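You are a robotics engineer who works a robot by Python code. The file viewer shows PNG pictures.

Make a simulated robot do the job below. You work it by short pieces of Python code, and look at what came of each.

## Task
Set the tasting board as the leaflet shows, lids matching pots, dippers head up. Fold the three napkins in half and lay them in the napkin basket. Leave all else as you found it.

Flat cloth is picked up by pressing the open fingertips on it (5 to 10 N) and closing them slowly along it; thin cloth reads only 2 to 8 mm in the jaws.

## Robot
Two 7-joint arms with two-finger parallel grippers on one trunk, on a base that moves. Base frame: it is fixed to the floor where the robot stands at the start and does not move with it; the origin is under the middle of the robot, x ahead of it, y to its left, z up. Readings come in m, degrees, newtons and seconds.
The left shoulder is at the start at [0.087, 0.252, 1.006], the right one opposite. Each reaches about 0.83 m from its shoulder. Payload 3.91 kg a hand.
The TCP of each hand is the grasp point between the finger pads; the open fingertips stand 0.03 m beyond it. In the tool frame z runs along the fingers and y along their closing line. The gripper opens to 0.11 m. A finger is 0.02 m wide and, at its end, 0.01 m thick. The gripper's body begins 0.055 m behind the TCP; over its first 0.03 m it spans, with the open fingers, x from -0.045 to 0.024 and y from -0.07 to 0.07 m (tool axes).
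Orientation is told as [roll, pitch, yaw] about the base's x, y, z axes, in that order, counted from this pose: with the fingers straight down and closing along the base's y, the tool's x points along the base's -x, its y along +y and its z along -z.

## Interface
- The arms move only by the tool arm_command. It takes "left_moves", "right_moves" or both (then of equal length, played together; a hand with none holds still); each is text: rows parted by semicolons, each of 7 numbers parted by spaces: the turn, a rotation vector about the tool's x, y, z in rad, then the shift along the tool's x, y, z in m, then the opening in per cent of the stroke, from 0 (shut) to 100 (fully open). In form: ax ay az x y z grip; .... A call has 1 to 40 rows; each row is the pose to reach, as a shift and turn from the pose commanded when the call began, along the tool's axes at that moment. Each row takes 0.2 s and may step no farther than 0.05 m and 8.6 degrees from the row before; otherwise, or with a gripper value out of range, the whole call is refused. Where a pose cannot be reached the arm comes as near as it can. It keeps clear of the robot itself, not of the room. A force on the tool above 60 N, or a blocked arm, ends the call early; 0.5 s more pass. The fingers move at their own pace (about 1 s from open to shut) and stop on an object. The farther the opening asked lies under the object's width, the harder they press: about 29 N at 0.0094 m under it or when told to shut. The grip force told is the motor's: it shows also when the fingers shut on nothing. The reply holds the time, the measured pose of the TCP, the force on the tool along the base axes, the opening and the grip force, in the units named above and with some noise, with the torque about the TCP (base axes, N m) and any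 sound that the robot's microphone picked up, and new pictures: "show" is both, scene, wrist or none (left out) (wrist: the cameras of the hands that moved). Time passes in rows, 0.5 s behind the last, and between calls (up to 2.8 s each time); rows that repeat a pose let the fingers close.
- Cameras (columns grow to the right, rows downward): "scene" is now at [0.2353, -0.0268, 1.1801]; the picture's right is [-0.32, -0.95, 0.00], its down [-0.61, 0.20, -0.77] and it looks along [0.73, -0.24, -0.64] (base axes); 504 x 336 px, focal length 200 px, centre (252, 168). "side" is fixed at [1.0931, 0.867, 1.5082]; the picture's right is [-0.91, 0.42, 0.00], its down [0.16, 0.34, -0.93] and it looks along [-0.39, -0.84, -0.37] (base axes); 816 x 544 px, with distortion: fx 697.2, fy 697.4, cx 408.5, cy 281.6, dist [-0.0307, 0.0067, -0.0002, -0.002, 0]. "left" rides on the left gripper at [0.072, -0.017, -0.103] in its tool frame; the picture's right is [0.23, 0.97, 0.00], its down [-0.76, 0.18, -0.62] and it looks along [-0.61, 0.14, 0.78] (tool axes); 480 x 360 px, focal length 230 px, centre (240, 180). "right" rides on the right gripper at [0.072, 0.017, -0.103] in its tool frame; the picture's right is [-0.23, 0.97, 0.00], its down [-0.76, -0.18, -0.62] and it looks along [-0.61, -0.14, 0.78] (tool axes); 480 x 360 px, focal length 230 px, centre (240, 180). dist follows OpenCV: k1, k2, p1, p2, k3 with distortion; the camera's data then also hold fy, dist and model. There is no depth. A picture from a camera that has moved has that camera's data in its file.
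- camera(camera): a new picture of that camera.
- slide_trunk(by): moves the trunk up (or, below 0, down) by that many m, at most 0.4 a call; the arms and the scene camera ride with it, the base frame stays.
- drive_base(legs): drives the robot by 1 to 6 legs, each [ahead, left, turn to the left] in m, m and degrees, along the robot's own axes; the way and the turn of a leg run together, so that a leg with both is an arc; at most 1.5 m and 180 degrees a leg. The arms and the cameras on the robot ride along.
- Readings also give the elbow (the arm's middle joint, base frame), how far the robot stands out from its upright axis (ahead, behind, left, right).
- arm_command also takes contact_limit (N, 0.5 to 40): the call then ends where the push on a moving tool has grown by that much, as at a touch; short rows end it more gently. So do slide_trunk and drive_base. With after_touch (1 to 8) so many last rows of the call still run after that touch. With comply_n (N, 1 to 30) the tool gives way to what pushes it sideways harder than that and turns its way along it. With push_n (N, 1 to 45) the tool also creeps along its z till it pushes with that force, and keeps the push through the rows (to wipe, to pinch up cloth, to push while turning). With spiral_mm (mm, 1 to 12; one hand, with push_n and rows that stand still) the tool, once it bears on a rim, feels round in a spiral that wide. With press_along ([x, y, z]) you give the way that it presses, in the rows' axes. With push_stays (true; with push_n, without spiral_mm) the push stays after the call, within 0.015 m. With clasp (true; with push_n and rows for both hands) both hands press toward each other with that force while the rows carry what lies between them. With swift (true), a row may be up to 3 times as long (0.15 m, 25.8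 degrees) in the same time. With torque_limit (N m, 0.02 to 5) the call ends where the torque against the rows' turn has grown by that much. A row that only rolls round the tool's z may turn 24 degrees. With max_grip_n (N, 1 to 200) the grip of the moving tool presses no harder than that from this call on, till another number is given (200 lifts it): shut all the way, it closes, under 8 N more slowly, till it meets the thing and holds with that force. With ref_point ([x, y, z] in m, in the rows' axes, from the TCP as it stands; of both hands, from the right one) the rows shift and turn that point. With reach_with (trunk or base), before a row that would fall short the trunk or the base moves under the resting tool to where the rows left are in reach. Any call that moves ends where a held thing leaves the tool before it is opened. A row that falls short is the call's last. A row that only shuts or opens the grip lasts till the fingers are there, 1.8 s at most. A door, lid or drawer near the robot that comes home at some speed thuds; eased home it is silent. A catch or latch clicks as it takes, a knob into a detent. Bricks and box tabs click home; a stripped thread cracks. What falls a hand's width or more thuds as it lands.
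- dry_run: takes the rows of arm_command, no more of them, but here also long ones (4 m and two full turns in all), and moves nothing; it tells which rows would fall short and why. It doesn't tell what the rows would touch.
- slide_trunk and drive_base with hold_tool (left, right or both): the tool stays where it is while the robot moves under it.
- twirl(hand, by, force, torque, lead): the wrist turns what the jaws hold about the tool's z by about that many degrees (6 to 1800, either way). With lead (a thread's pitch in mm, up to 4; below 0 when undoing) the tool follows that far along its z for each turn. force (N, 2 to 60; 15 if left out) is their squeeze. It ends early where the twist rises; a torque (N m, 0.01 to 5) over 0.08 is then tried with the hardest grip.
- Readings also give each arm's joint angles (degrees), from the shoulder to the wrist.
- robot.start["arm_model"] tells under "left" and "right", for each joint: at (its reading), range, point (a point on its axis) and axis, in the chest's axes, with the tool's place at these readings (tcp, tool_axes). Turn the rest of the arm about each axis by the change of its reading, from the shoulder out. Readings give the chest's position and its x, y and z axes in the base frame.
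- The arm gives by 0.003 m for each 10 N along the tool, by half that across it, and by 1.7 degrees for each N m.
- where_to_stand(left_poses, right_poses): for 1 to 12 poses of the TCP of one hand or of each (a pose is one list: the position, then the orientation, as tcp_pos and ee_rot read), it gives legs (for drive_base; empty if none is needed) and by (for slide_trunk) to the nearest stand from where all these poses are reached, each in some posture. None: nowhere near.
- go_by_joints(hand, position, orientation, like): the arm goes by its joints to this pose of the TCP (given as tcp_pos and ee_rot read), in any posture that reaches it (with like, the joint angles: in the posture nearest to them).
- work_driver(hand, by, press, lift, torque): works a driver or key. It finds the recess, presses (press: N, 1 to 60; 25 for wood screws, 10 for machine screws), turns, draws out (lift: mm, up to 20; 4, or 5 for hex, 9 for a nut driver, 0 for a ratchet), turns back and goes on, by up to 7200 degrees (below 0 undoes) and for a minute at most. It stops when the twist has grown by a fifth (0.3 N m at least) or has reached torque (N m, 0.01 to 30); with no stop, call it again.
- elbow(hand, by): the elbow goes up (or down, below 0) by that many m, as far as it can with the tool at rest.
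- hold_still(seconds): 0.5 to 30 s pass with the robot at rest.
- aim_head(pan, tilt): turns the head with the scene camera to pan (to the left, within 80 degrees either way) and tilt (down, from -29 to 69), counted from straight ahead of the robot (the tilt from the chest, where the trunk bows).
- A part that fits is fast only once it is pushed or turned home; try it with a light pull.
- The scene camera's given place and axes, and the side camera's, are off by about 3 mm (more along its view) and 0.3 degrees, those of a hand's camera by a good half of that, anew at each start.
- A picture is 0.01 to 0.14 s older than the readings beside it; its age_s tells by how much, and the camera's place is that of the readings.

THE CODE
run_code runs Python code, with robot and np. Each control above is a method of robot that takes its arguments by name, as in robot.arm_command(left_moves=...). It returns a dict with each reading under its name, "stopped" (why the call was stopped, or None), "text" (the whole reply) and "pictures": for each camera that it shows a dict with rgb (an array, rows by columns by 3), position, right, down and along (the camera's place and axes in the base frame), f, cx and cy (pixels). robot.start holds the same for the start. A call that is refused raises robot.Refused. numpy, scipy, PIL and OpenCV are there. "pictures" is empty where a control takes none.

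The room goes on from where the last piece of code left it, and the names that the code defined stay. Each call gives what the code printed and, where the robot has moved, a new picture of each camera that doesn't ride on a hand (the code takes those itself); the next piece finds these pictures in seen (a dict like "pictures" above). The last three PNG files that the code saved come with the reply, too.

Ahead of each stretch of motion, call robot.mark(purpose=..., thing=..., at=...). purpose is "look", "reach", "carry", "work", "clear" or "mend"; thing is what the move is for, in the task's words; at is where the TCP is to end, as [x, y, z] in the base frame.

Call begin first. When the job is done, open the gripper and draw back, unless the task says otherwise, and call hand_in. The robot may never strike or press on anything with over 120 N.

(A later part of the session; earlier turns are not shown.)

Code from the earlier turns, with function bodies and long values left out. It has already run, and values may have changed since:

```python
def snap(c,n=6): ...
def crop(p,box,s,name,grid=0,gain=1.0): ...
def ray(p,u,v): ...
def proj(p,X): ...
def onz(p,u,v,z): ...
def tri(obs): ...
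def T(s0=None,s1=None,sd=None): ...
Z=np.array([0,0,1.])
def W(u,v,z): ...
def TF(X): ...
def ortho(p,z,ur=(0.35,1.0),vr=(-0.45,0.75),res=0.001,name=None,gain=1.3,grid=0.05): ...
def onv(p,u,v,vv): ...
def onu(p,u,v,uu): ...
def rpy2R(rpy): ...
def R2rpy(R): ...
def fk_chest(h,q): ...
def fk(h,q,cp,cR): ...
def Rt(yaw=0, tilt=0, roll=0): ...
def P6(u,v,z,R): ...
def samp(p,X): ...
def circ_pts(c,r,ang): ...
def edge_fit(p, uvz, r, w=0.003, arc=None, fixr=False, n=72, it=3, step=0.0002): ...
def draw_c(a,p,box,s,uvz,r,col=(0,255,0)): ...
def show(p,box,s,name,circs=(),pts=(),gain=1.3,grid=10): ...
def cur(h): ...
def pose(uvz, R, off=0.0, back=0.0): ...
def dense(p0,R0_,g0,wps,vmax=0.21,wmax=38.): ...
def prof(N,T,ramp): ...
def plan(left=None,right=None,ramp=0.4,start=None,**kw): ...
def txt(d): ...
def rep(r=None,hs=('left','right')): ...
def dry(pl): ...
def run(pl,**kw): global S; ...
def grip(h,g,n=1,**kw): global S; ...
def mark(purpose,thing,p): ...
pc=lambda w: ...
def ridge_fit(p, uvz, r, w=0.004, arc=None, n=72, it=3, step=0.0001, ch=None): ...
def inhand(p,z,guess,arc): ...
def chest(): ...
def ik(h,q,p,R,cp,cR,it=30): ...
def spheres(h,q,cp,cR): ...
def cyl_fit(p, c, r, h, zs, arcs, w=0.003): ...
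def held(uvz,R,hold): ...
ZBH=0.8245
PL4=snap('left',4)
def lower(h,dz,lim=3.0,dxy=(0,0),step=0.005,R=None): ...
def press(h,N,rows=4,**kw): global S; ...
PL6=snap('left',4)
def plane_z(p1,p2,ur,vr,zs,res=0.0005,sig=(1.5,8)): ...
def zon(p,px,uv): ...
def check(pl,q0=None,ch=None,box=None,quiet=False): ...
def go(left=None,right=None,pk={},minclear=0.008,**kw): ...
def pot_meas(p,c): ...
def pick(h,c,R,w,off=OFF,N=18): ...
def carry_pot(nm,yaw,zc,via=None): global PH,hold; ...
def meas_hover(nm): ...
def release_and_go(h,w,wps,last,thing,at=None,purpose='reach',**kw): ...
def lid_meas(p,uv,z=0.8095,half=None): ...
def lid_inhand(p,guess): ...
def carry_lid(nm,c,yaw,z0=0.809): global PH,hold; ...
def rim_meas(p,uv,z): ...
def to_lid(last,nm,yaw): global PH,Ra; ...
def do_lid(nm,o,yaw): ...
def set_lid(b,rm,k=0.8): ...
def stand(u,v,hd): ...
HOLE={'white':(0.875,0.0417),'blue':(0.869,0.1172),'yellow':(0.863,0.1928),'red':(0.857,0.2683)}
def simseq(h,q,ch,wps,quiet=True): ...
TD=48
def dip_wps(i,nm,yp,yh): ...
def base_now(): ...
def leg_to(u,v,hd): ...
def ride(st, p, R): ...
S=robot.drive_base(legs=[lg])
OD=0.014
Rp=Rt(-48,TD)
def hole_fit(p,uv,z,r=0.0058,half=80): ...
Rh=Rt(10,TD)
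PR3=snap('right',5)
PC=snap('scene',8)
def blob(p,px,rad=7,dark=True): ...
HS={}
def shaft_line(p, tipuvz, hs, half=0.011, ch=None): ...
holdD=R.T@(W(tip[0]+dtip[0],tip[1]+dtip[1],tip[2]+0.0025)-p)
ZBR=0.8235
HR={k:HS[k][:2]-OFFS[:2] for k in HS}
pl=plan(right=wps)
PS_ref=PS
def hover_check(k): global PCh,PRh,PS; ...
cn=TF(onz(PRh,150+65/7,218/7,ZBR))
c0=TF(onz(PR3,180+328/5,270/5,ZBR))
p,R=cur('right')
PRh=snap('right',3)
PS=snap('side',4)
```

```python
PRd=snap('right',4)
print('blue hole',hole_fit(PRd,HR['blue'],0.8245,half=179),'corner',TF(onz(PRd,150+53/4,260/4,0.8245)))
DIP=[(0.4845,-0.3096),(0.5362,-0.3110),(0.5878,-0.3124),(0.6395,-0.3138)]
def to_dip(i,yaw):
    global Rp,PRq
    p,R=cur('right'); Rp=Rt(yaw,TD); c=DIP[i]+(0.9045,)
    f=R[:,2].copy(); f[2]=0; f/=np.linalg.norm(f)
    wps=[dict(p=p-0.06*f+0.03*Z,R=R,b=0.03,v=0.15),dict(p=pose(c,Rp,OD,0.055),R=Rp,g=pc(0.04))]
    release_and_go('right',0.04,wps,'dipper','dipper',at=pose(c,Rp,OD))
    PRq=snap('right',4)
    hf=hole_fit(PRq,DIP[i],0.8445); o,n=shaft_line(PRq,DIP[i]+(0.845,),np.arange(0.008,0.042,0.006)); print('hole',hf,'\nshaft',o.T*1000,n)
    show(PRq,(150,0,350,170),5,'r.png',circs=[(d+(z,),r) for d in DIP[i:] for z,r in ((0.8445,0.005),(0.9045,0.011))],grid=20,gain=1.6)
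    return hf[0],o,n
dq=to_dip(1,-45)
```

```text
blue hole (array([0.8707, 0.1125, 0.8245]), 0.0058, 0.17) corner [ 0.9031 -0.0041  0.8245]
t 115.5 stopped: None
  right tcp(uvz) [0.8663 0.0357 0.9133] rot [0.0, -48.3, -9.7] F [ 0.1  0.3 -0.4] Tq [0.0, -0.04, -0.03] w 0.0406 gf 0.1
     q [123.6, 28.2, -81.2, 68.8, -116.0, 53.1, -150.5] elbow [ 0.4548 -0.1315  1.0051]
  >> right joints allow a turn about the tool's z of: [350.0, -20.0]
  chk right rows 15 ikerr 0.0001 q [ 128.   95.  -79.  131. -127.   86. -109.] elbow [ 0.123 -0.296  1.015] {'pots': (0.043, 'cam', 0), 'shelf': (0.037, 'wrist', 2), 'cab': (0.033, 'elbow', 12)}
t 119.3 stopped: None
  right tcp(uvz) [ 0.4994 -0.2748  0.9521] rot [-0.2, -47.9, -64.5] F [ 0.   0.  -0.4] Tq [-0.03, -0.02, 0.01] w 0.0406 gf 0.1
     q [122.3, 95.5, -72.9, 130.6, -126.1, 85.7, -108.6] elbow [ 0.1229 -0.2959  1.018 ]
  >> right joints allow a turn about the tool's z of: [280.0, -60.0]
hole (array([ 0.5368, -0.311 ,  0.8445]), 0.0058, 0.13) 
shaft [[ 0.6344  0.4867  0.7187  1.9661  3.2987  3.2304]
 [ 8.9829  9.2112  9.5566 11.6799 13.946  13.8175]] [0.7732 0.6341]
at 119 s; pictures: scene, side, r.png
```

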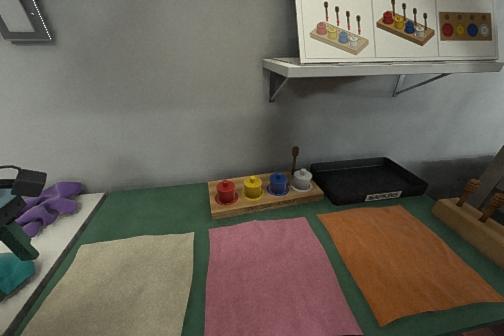

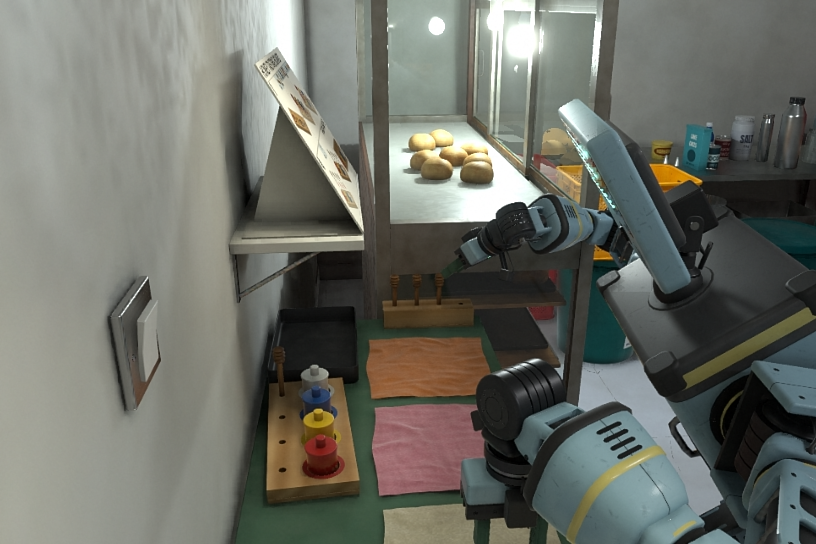

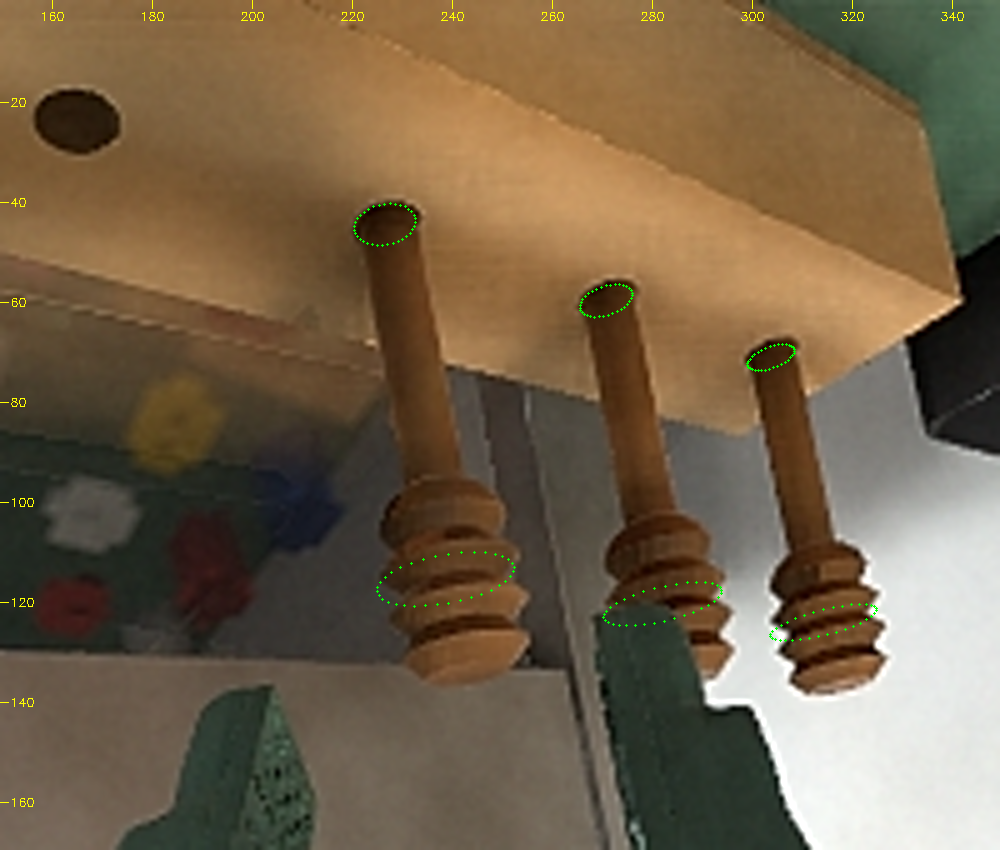

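```python
ZBR=0.824
HR={'white':np.array([0.8774,0.0382]),'blue':np.array([0.8712,0.1130]),'yellow':np.array([0.8650,0.1885]),'red':np.array([0.8590,0.2640])}
def do_dip(c,k,yaw):
    global holdD,Rh
    pick('right',(c[0],c[1],0.9045),Rp,0.04,off=OD,N=25)
    assert 0.018<S['right_gripper_width']<0.023
    p,R=cur('right'); G0=TF(p+OD*R[:,2]); holdD=np.array([0.0721,0.0001,0.0801])
    print('tip at pick',TF(p+R@holdD))
    Rh=Rt(yaw,TD); Rv=Rt(yaw,54); h=HR[k]
    mark('carry','dipper',held(tuple(h)+(0.8063,),Rh,holdD))
    wps=[dict(p=p+0.085*Z,R=R,b=0.028,v=0.14),
         dict(p=held((0.745,h[1]-0.062,0.885),Rv,holdD),R=Rv,b=0.06),
         dict(p=held((h[0]-0.018,h[1]-0.030,0.872),Rv,holdD),R=Rv,b=0.025,v=0.15),
         dict(p=held(tuple(h)+(ZBR+0.010,),Rh,holdD),R=Rh,v=0.08)]
    go(right=wps)
    return hover_check(k)
hc=do_dip((0.5366,-0.3108),'blue',10)
```

```text
chk right rows 5 ikerr 0.0000 q [ 118.   93.  -77.  123. -132.   77. -108.] elbow [ 0.137 -0.298  1.014] {'cab': (0.034, 'elbow', 4)}
t 120.8 stopped: None
  right tcp(uvz) [ 0.53   -0.3029  0.9138] rot [-0.4, -47.9, -64.3] F [-0.3  0.1 -0.6] Tq [-0.06, -0.05, 0.03] w 0.0406 gf 0.0
     q [117.4, 93.0, -76.4, 123.2, -131.5, 77.6, -108.4] elbow [ 0.1384 -0.2978  1.0151]
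  >> right joints allow a turn about the tool's z of: [280.0, -60.0]
t 121.8 stopped: None
  right tcp(uvz) [ 0.5298 -0.3032  0.914 ] rot [-0.3, -47.9, -64.4] F [-0.2  0.2 -0.6] Tq [-0.08, -0.04, 0.01] w 0.0206 gf 23.4
     q [117.4, 93.1, -76.3, 123.1, -131.5, 77.5, -108.5] elbow [ 0.1374 -0.2981  1.0149]
  >> right joints allow a turn about the tool's z of: [280.0, -60.0]
tip at pick [ 0.5375 -0.3113  0.8068]
  chk right rows 22 ikerr 0.0001 q [ 124.   20.  -76.   69. -123.   61. -145.] elbow [ 0.475 -0.09   1.007] {'cab': (0.033, 'elbow', 3), 'shelf': (0.013, 'wrist', 17), 'brk': (0.024, 'wrist', 21)}
t 126.5 stopped: None
  right tcp(uvz) [0.861  0.1097 0.9422] rot [-0.1, -48.1, -9.6] F [-0.   0.3 -0.6] Tq [0.0, -0.05, -0.02] w 0.0205 gf 22.3
     q [126.2, 20.7, -80.8, 69.0, -119.5, 58.7, -143.1] elbow [ 0.474  -0.0925  1.0209]
  >> right joints allow a turn about the tool's z of: [340.0, -30.0]
tip model [0.8723 0.1116 0.835 ] hole [0.8712 0.113 ]
hand [[ 0.0878 -0.2981 -0.2817 -0.3498 -0.0598  0.2083  0.2116  0.2567  0.2995]
 [ 8.646   9.5796  9.339   9.4369  9.2969  9.0748  9.2149  9.2522  9.394 ]] [-0.0422  0.9991] 
side (about the hole) [[ 0.0307 -0.0317  0.0539  0.3627 -0.6664 -0.2782 -0.6495 -1.0672 -1.547 ]
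 [ 8.6788  9.26   10.0581  8.7497 10.0899  8.6561 10.1075 11.6132 11.821 ]] [0.9927 0.1208]
at 127 s; pictures: scene, side, c1.png, c2.png, c3.png
```

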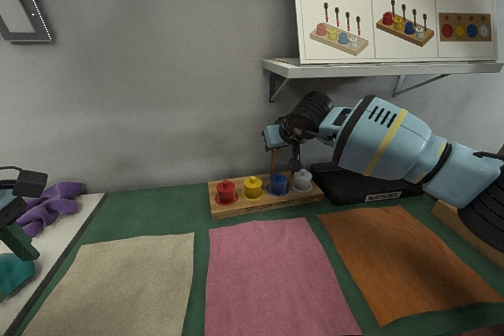

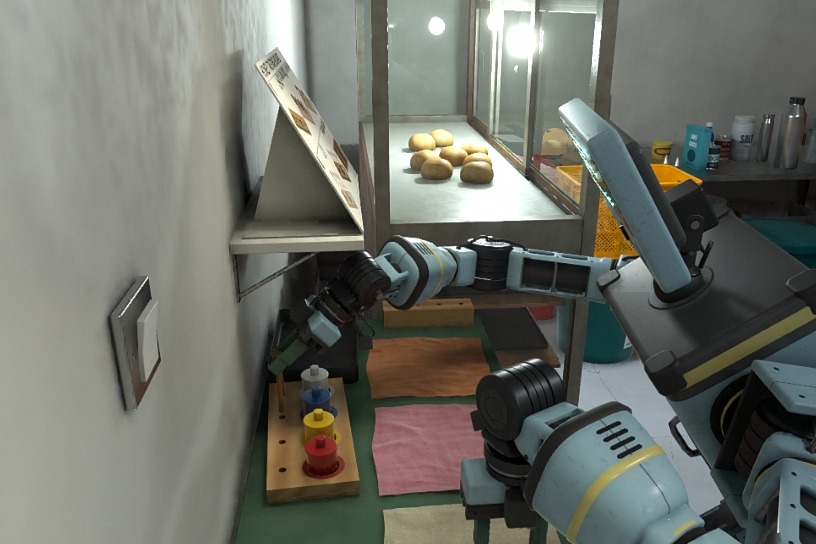

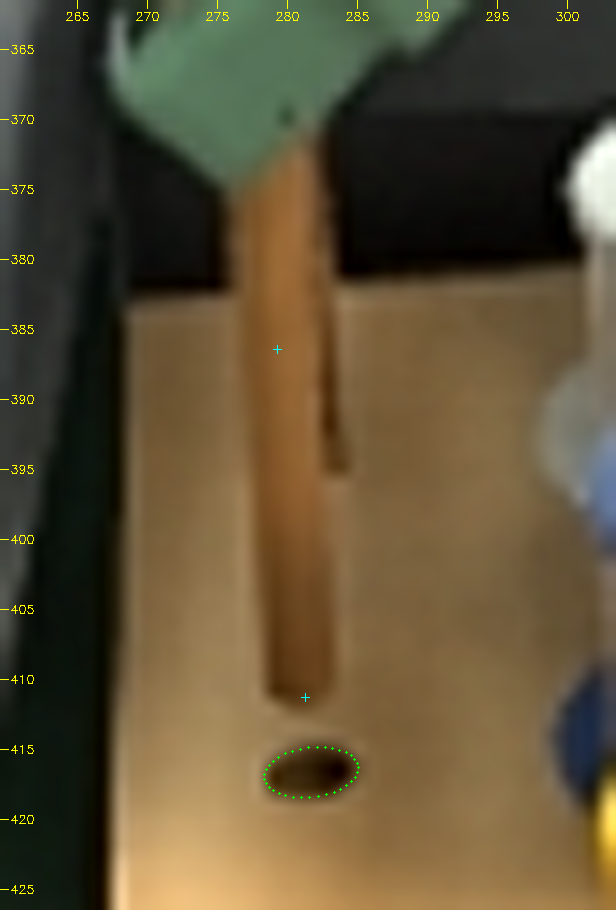

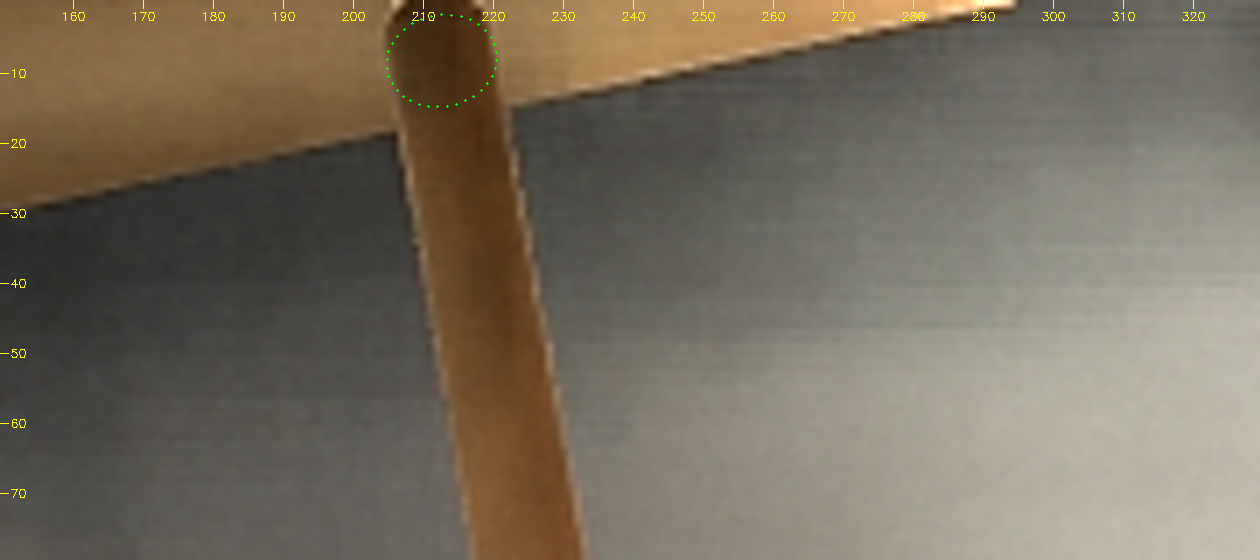

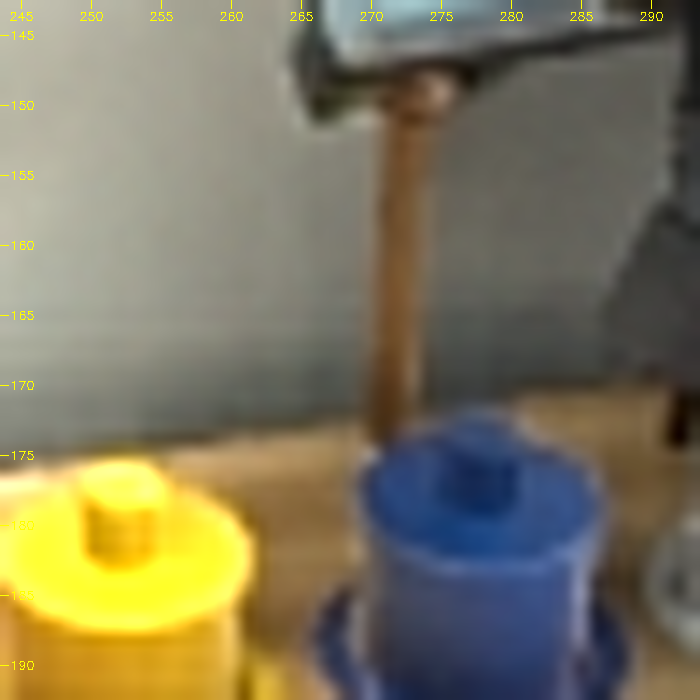

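```python
hw=hole_fit(PRh,HR['white'],ZBR); print('white hole',hw)
show(PRh,(40,0,240,100),6,'c3.png',circs=[(hw[0],0.0058)],gain=1.8,grid=10)
def set_dip(k,dxy):
    global PRd
    p,R=cur('right'); t=TF(p+R@holdD)
    lower('right',t[2]-0.800,3.0,dxy=dxy)
    p,R=cur('right'); t=TF(p+R@holdD); print('tip',t)
    PRd=snap('right',3); crop(PRd,(100,0,380,180),3,'c2.png',gain=1.6,grid=20)
    P_=snap('side',4); crop(P_,(255,340,325,480),5,'c1.png',gain=2,grid=10)
    return t
assert abs(hw[0][1]-HR['white'][1])<0.0015
t=set_dip('blue',(-0.0006,0.0014+0.5*(hw[0][1]-HR['white'][1])))
```

```text
white hole (array([0.8779, 0.0399, 0.824 ]), 0.0058, 0.04)
Traceback (most recent call last):
  File "code61", line 12, in <module>
    assert abs(hw[0][1]-HR['white'][1])<0.0015
           ^^^^^^^^^^^^^^^^^^^^^^^^^^^^^^^^^^^
AssertionError
at 127 s; pictures: c3.png
```

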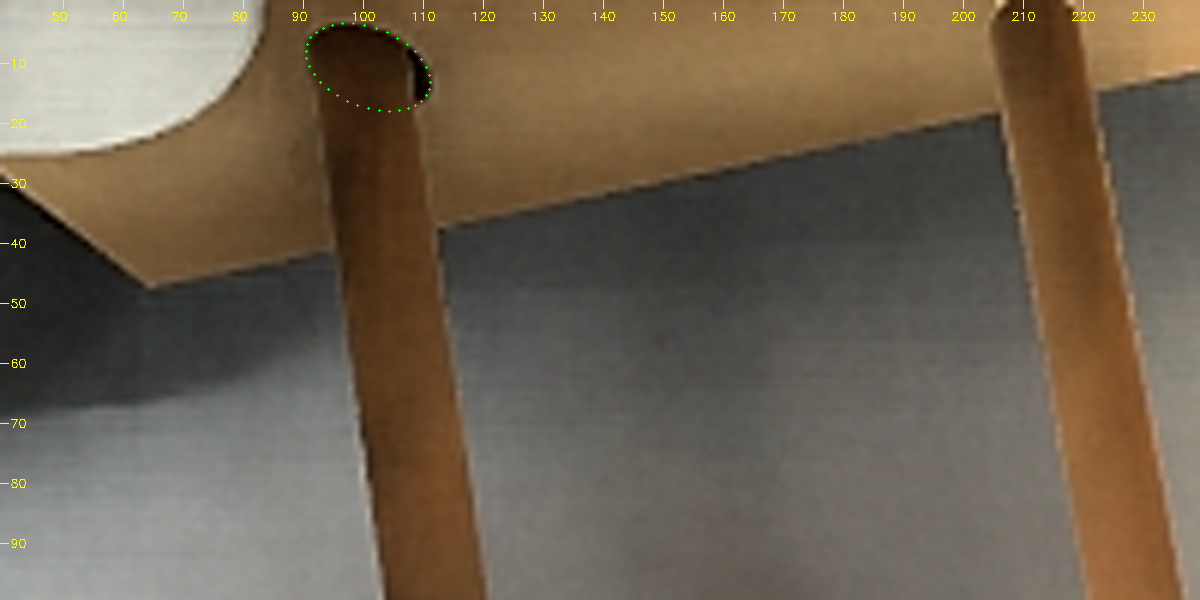

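```python
t=set_dip('blue',(-0.0006,0.0027))
```

```text
t 128.7 stopped: stopped in row 8 (right hand): the force on the tool changed by as much as was asked; the commanded pose now lies on the row's line, as far along as the tool got
  right tcp(uvz) [0.8605 0.1122 0.9148] rot [-0.2, -48.1, -9.6] F [-0.   0.1  0.2] Tq [0.0, -0.01, -0.01] w 0.0205 gf 23.0
     q [123.9, 20.8, -81.9, 69.9, -122.0, 56.7, -141.1] elbow [ 0.4739 -0.0926  1.0071]
  >> right joints allow a turn about the tool's z of: [340.0, -40.0]
  >> stopped in row 8 (right hand): the force on the tool changed by as much as was asked; the commanded pose now lies on the row's line, as far along as the tool got
tip [0.8718 0.1141 0.8076]
at 129 s; pictures: scene, side, c2.png, c1.png
```

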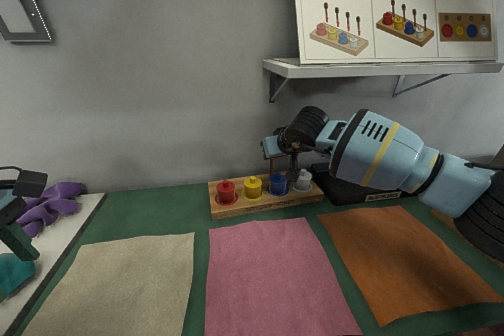

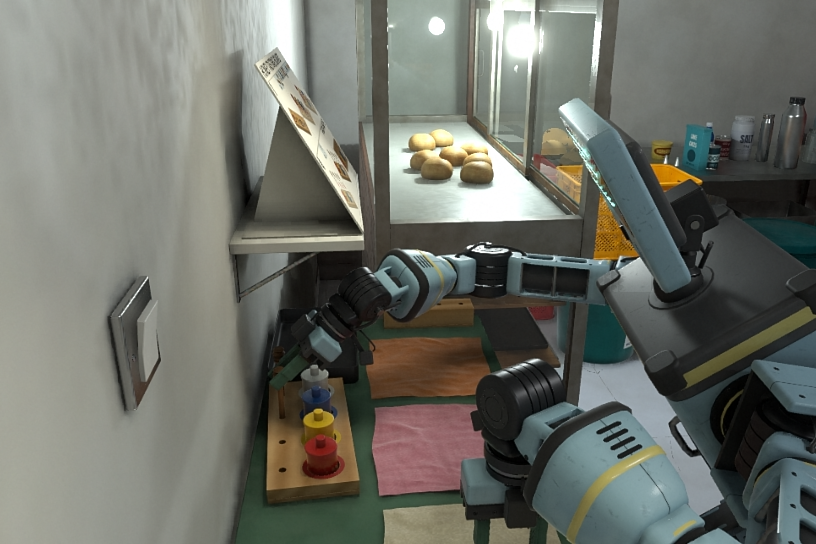

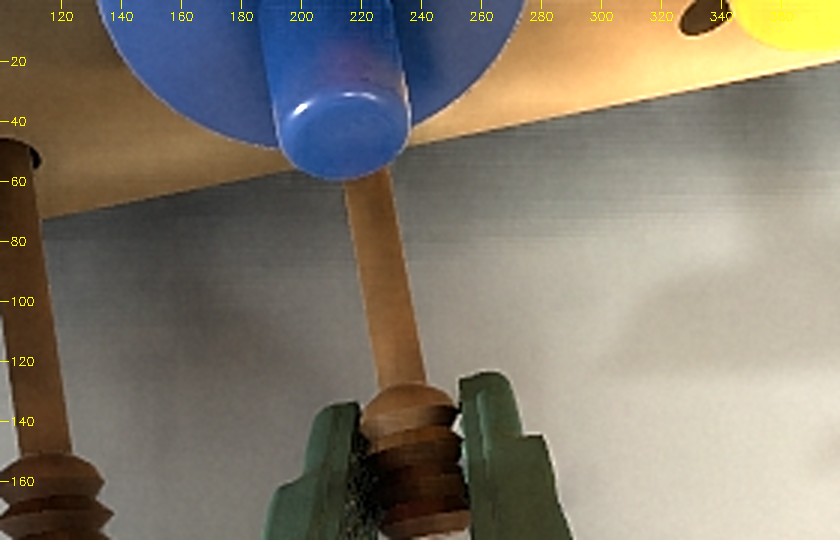

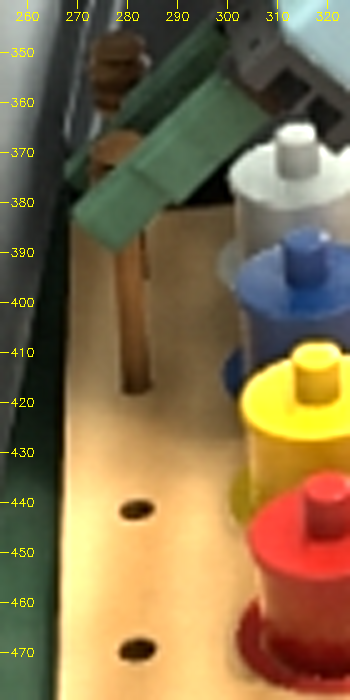

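```python
for z in (0.8245,0.823): print(z,hole_fit(PRd,(0.8655,0.189),z,half=179),hole_fit(PRd,(0.8779,0.039),z))
HR['blue']=t[:2].copy()
dq=to_dip(2,-42)
```

```text
0.8245 (array([0.8656, 0.1886, 0.8245]), 0.0058, 0.23) (array([0.8771, 0.0405, 0.8245]), 0.0058, 0.06)
0.823 (array([0.8675, 0.1897, 0.823 ]), 0.0058, 0.2) (array([0.879 , 0.0396, 0.823 ]), 0.0058, 0.06)
t 129.2 stopped: None
  right tcp(uvz) [0.8605 0.1124 0.9148] rot [-0.3, -48.1, -9.6] F [ 0.1  0.3 -0.3] Tq [0.01, -0.02, -0.01] w 0.0406 gf 0.2
     q [123.9, 20.8, -82.0, 69.9, -122.0, 56.7, -141.1] elbow [ 0.4739 -0.0926  1.0071]
  >> right joints allow a turn about the tool's z of: [340.0, -40.0]
  chk right rows 15 ikerr 0.0000 q [ 127.   88.  -79.  122. -128.   83. -111.] elbow [ 0.165 -0.299  1.017] {'shelf': (0.036, 'wrist', 2), 'brk': (0.045, 'wrist', 0), 'pots': (0.049, 'cam', 0), 'cab': (0.033, 'elbow', 13)}
t 132.9 stopped: None
  right tcp(uvz) [ 0.5489 -0.2782  0.9476] rot [0.2, -48.0, -61.8] F [-0.2  0.2 -0.3] Tq [-0.03, -0.03, 0.0] w 0.0406 gf 0.1
     q [121.6, 88.5, -75.1, 122.7, -128.5, 81.9, -110.9] elbow [ 0.1621 -0.2987  1.0191]
  >> right joints allow a turn about the tool's z of: [280.0, -60.0]
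hole (array([ 0.5883, -0.3117,  0.8445]), 0.0058, 0.09) 
shaft [[ 0.9651  1.0589 -1.0821 -1.3019 -1.508  -0.4271]
 [ 9.2984  9.3867 14.033  15.4266 15.1515 12.6232]] [0.7385 0.6743]
at 133 s; pictures: scene, side, r.png
```

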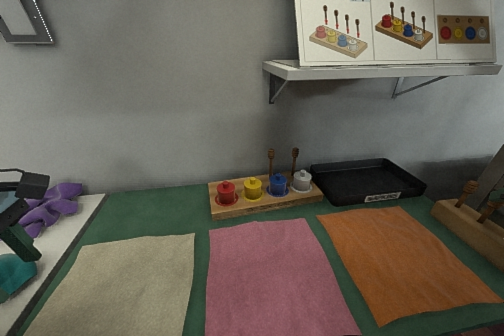

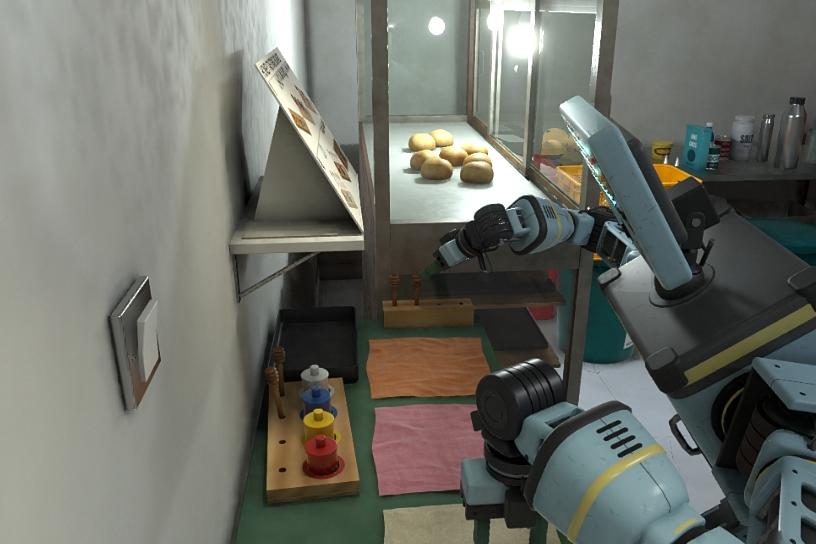

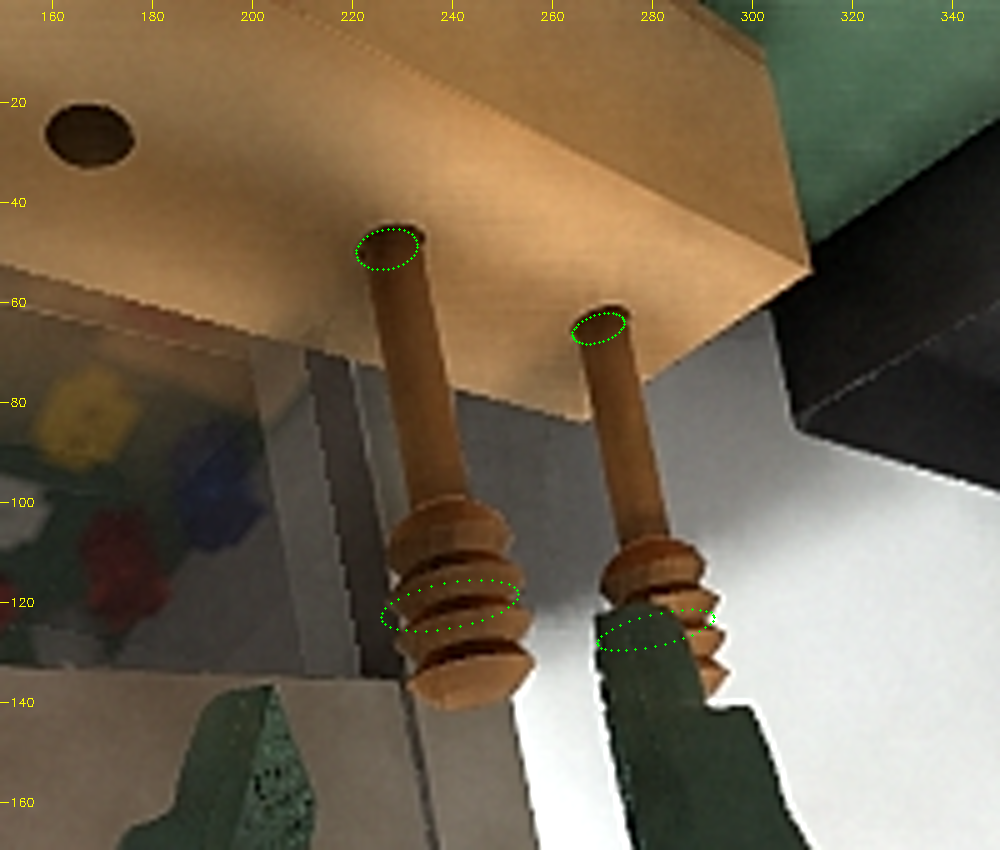

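```python
HR['yellow']=np.array([0.8658,0.1897])
def hover_check(k,prev=None):
    global PS,PRh
    PS=snap('side',10); PRh=snap('right',4)
    p,R=cur('right'); tip=TF(p+R@holdD); print('tip model',tip,'hole',HR[k])
    hs=np.arange(0.008,0.062,0.006)
    o1,n1=shaft_line(PRh,tip,hs)
    ts=np.array([HS[k][0],HS[k][1],0.83+tip[2]-ZBR]); o2,n2=shaft_line(PS,ts,np.arange(0.004,0.03,0.004))
    print('hand',o1.T*1000,n1,'\nside (about the hole)',o2.T*1000,n2)
    q=proj(PS,W(*HS[k])).astype(int)
    show(PS,(q[0]-22,q[1]-75,q[0]+22,q[1]+10),10,'c1.png',circs=[(HS[k],0.0058)],pts=[ts,ts+[0,0,0.05]],gain=1.8,grid=5)
    ks=['white','blue','yellow','red']; pv=ks[ks.index(k)-1]
    for z in (0.824,0.8225): hw=hole_fit(PRh,HR[pv],z); print('prev hole',hw,'-> this hole',hw[0][:2]+[-0.006,0.0755])
    show(PRh,(40,0,280,100),5,'c2.png',circs=[(tip+[0,0,0.003],0.005),(hw[0],0.0058)],gain=1.6,grid=10)
    return tip,o1,n1,o2,n2
hc=do_dip((0.5882,-0.3119),'yellow',13)
```

```text
chk right rows 5 ikerr 0.0000 q [ 118.   85.  -78.  115. -132.   75. -112.] elbow [ 0.181 -0.298  1.014] {'cab': (0.033, 'elbow', 0)}
t 134.2 stopped: None
  right tcp(uvz) [ 0.5806 -0.3044  0.9139] rot [0.1, -48.0, -61.7] F [-0.4  0.1 -0.1] Tq [-0.02, -0.04, 0.04] w 0.0406 gf 0.1
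     q [117.5, 85.4, -77.3, 114.5, -132.3, 74.7, -111.6] elbow [ 0.1811 -0.2984  1.0131]
  >> right joints allow a turn about the tool's z of: [280.0, -60.0]
t 135.3 stopped: None
  right tcp(uvz) [ 0.5806 -0.3044  0.9142] rot [0.0, -48.0, -61.7] F [-0.3 -0.1 -0.4] Tq [-0.03, -0.05, 0.04] w 0.0205 gf 23.1
     q [117.5, 85.4, -77.2, 114.5, -132.2, 74.8, -111.6] elbow [ 0.1811 -0.2984  1.0131]
  >> right joints allow a turn about the tool's z of: [280.0, -60.0]
tip at pick [ 0.589  -0.3119  0.807 ]
  chk right rows 23 ikerr 0.0001 q [ 124.   12.  -78.   67. -124.   61. -141.] elbow [ 0.489 -0.046  1.015] {'cab': (0.034, 'elbow', 1), 'shelf': (0.013, 'wrist', 18), 'brk': (0.024, 'wrist', 22)}
t 140.3 stopped: None
  right tcp(uvz) [0.8557 0.1868 0.9428] rot [0.6, -48.0, -7.1] F [-0.1  0.2 -0.7] Tq [0.0, -0.08, -0.01] w 0.0204 gf 21.9
     q [126.3, 12.5, -80.6, 66.4, -121.3, 59.7, -140.4] elbow [ 0.4884 -0.047   1.0221]
  >> right joints allow a turn about the tool's z of: [340.0, -30.0]
tip model [0.8665 0.1902 0.8356] hole [0.8658 0.1897]
hand [[-0.2118 -0.1556 -0.2568 -0.2053 -0.3014 -0.2838 -0.2857 -0.3083 -0.2755]
 [ 9.1222  8.9007  9.2014  9.3333  9.4238  9.51    9.5603  9.5022  9.5902]] [-0.1034  0.9946] 
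side (about the hole) [[1.338  1.1124 1.1042 1.339  1.4697 1.5486 1.2987]
 [9.6529 9.6586 9.1818 8.2706 8.8572 9.4968 9.5977]] [0.9923 0.1237]
prev hole (array([0.872 , 0.1156, 0.824 ]), 0.0058, 0.14) -> this hole [0.866  0.1911]
prev hole (array([0.8733, 0.115 , 0.8225]), 0.0058, 0.17) -> this hole [0.8673 0.1905]
at 140 s; pictures: scene, side, c1.png, c2.png
```

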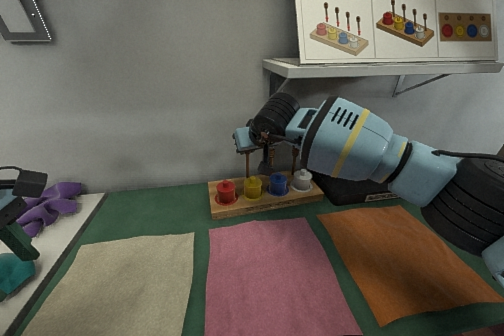

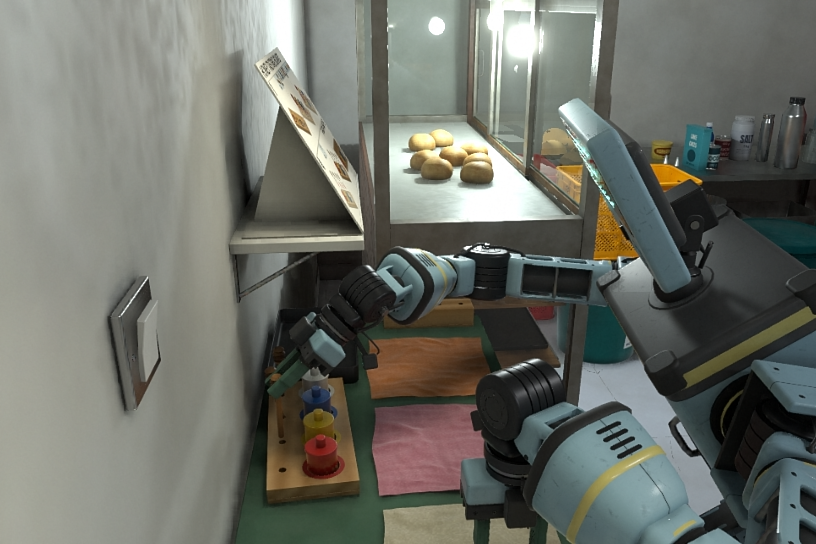

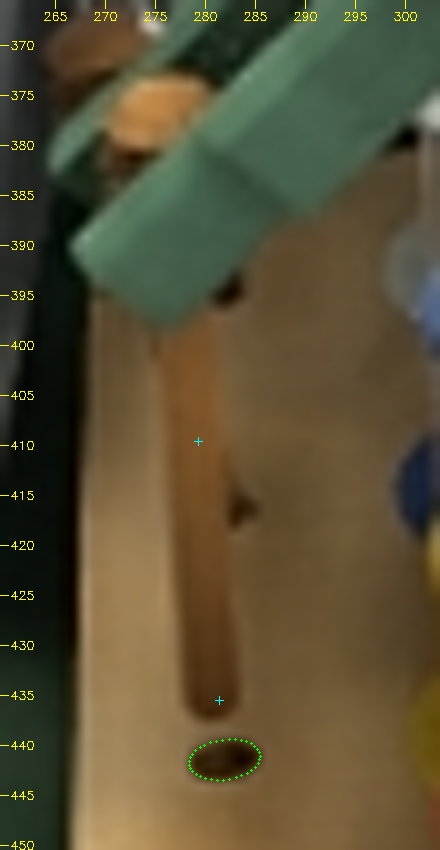

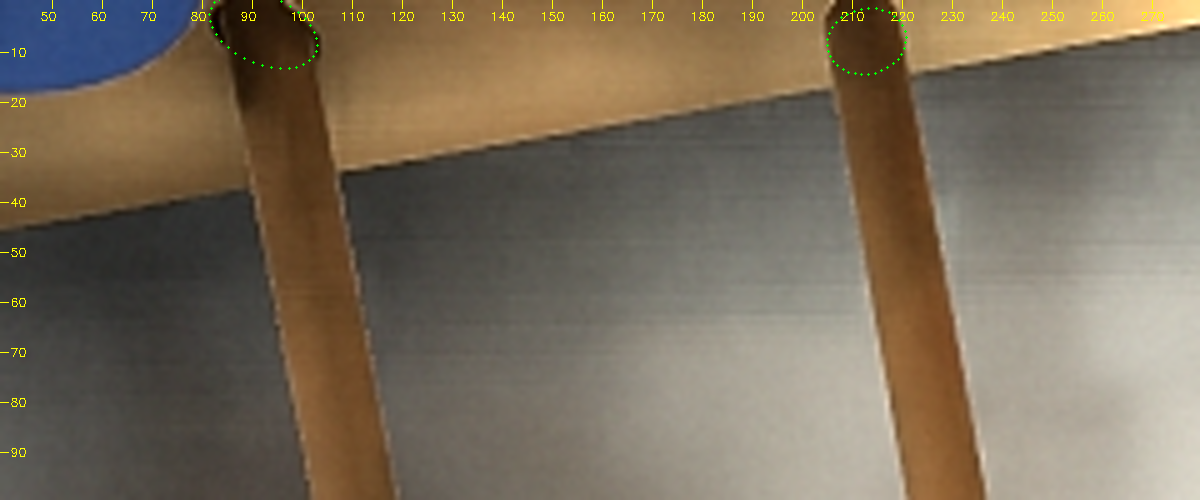

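```python
t=set_dip('yellow',(-0.0012,0.0005))
assert t[2]<0.8095
HR['yellow']=t[:2].copy()
for z in (0.8245,0.823): print(z,hole_fit(PRd,(0.8595,0.265),z,half=179))
dq=to_dip(3,-38)
```

```text
t 142.4 stopped: stopped in row 8 (right hand): the force on the tool changed by as much as was asked; the commanded pose now lies on the row's line, as far along as the tool got
  right tcp(uvz) [0.8545 0.1868 0.9152] rot [0.5, -48.1, -7.1] F [ 0.2  0.1 -0.4] Tq [0.01, -0.04, 0.01] w 0.0204 gf 22.4
     q [124.0, 13.0, -81.8, 67.6, -123.6, 57.8, -138.5] elbow [ 0.4886 -0.0502  1.0079]
  >> right joints allow a turn about the tool's z of: [340.0, -40.0]
  >> stopped in row 8 (right hand): the force on the tool changed by as much as was asked; the commanded pose now lies on the row's line, as far along as the tool got
tip [0.8656 0.1901 0.808 ]
0.8245 (array([0.8595, 0.2646, 0.8245]), 0.0058, 0.09)
0.823 (array([0.8614, 0.2658, 0.823 ]), 0.0058, 0.07)
t 142.9 stopped: None
  right tcp(uvz) [0.8545 0.1869 0.9151] rot [0.5, -48.1, -7.1] F [ 0.3  0.1 -0.5] Tq [0.02, -0.05, 0.01] w 0.0404 gf 0.0
     q [124.0, 13.0, -81.8, 67.6, -123.6, 57.8, -138.5] elbow [ 0.4886 -0.0502  1.0079]
  >> right joints allow a turn about the tool's z of: [340.0, -40.0]
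  chk right rows 16 ikerr 0.0000 q [ 126.   82.  -79.  113. -128.   78. -116.] elbow [ 0.203 -0.297  1.017] {'shelf': (0.036, 'wrist', 2), 'brk': (0.045, 'wrist', 0), 'cab': (0.035, 'elbow', 15)}
t 146.7 stopped: None
  right tcp(uvz) [ 0.5984 -0.2822  0.953 ] rot [-0.4, -48.3, -57.3] F [-0.   0.1 -0.5] Tq [-0.04, -0.04, 0.0] w 0.0404 gf 0.1
     q [123.8, 81.7, -76.0, 113.5, -128.0, 78.9, -117.0] elbow [ 0.2029 -0.2969  1.0151]
  >> right joints allow a turn about the tool's z of: [290.0, -50.0]
hole (array([ 0.6401, -0.3121,  0.8445]), 0.0058, 0.09) 
shaft [[ 1.7297  1.7199  1.8204  2.0187  2.0187  1.8934]
 [ 9.5987  9.5956 10.1397  9.8529  9.7367  9.5451]] [0.691  0.7228]
at 147 s; pictures: scene, side, c2.png, c1.png, r.png
```

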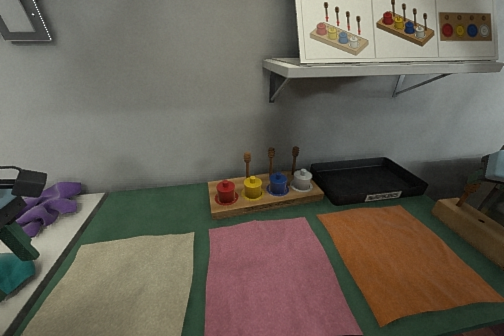

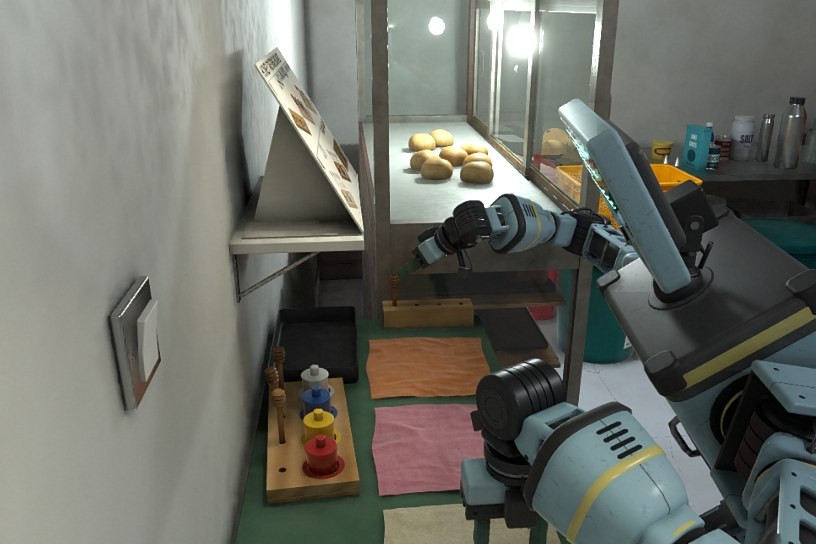

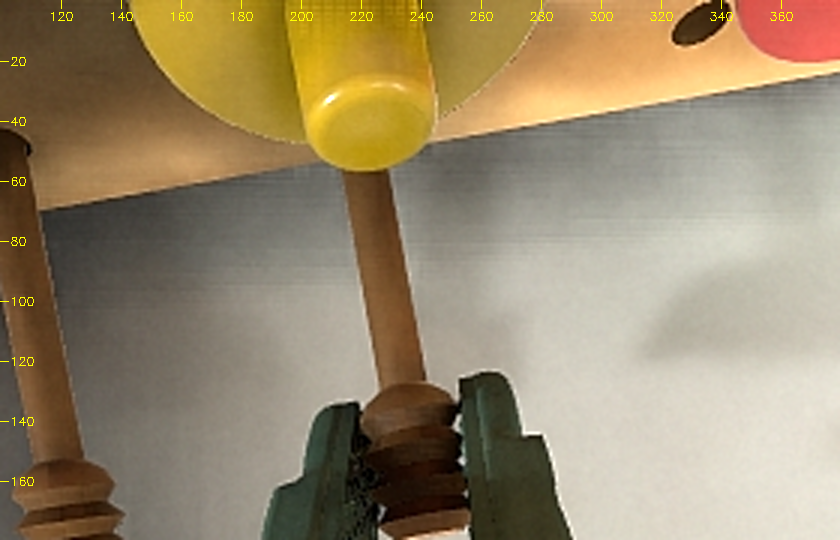

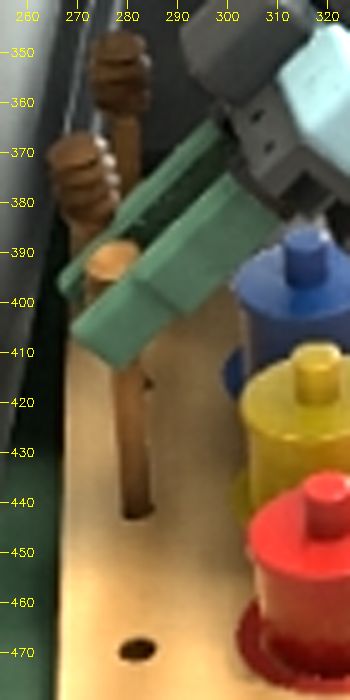

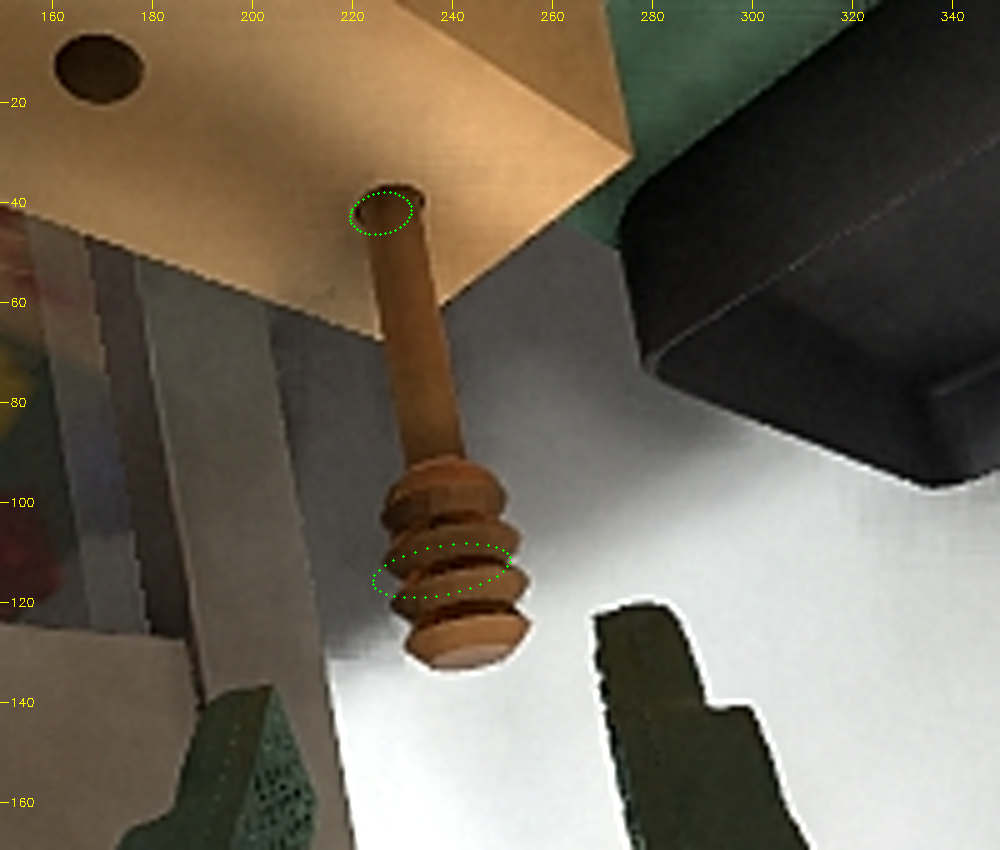

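```python
HR['red']=np.array([0.8592,0.2657])
hc=do_dip((0.6399,-0.3123),'red',16)
```

```text
chk right rows 5 ikerr 0.0000 q [ 120.   78.  -79.  105. -131.   71. -117.] elbow [ 0.223 -0.294  1.007] {'cab': (0.036, 'elbow', 0)}
t 148.0 stopped: None
  right tcp(uvz) [ 0.6318 -0.3062  0.9127] rot [0.1, -47.9, -58.1] F [-0.2  0.3 -0.2] Tq [-0.06, -0.03, 0.0] w 0.0404 gf 0.1
     q [119.3, 78.1, -78.0, 104.8, -131.2, 71.6, -117.2] elbow [ 0.2241 -0.2936  1.0061]
  >> right joints allow a turn about the tool's z of: [290.0, -50.0]
t 149.1 stopped: None
  right tcp(uvz) [ 0.6319 -0.3054  0.9131] rot [0.1, -47.9, -58.1] F [-0.1  0.4 -0.3] Tq [-0.05, -0.02, -0.02] w 0.0206 gf 23.0
     q [119.3, 78.1, -77.9, 104.9, -131.2, 71.7, -117.1] elbow [ 0.2241 -0.2936  1.0061]
  >> right joints allow a turn about the tool's z of: [290.0, -50.0]
tip at pick [ 0.6408 -0.3121  0.8059]
  chk right rows 24 ikerr 0.0001 q [ 126.    3.  -79.   61. -124.   61. -140.] elbow [0.498 0.007 1.019] {'cab': (0.038, 'elbow', 0), 'shelf': (0.028, 'wrist', 19), 'brk': (0.045, 'body', 18)}
t 154.2 stopped: None
  right tcp(uvz) [0.8469 0.2629 0.9419] rot [0.3, -48.3, -3.8] F [ 0.  -0.1 -0.5] Tq [0.02, -0.06, 0.01] w 0.0205 gf 23.1
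     q [126.9, 3.6, -81.2, 61.9, -122.5, 59.7, -138.6] elbow [0.4977 0.004  1.0241]
  >> right joints allow a turn about the tool's z of: [330.0, -40.0]
tip model [0.8581 0.2666 0.8348] hole [0.8592 0.2657]
hand [[-0.2294 -0.1342 -0.2249 -0.1775 -0.2091 -0.1358 -0.1341 -0.1472 -0.1076]
 [ 9.4812  8.9318  9.4     9.3868  9.4528  9.5069  9.5544  9.5767  9.5529]] [-0.1553  0.9879] 
side (about the hole) [[-1.4894 -0.8284 -0.759  -0.9967 -1.2548 -1.482  -1.4064]
 [ 8.8734  8.8016  9.1478  9.1591  9.2042  9.2429  9.9061]] [0.9919 0.1273]
prev hole (array([0.8669, 0.1918, 0.824 ]), 0.0058, 0.22) -> this hole [0.8609 0.2673]
prev hole (array([0.8683, 0.1913, 0.8225]), 0.0058, 0.21) -> this hole [0.8623 0.2668]
at 154 s; pictures: scene, side, c1.png, c2.png
```

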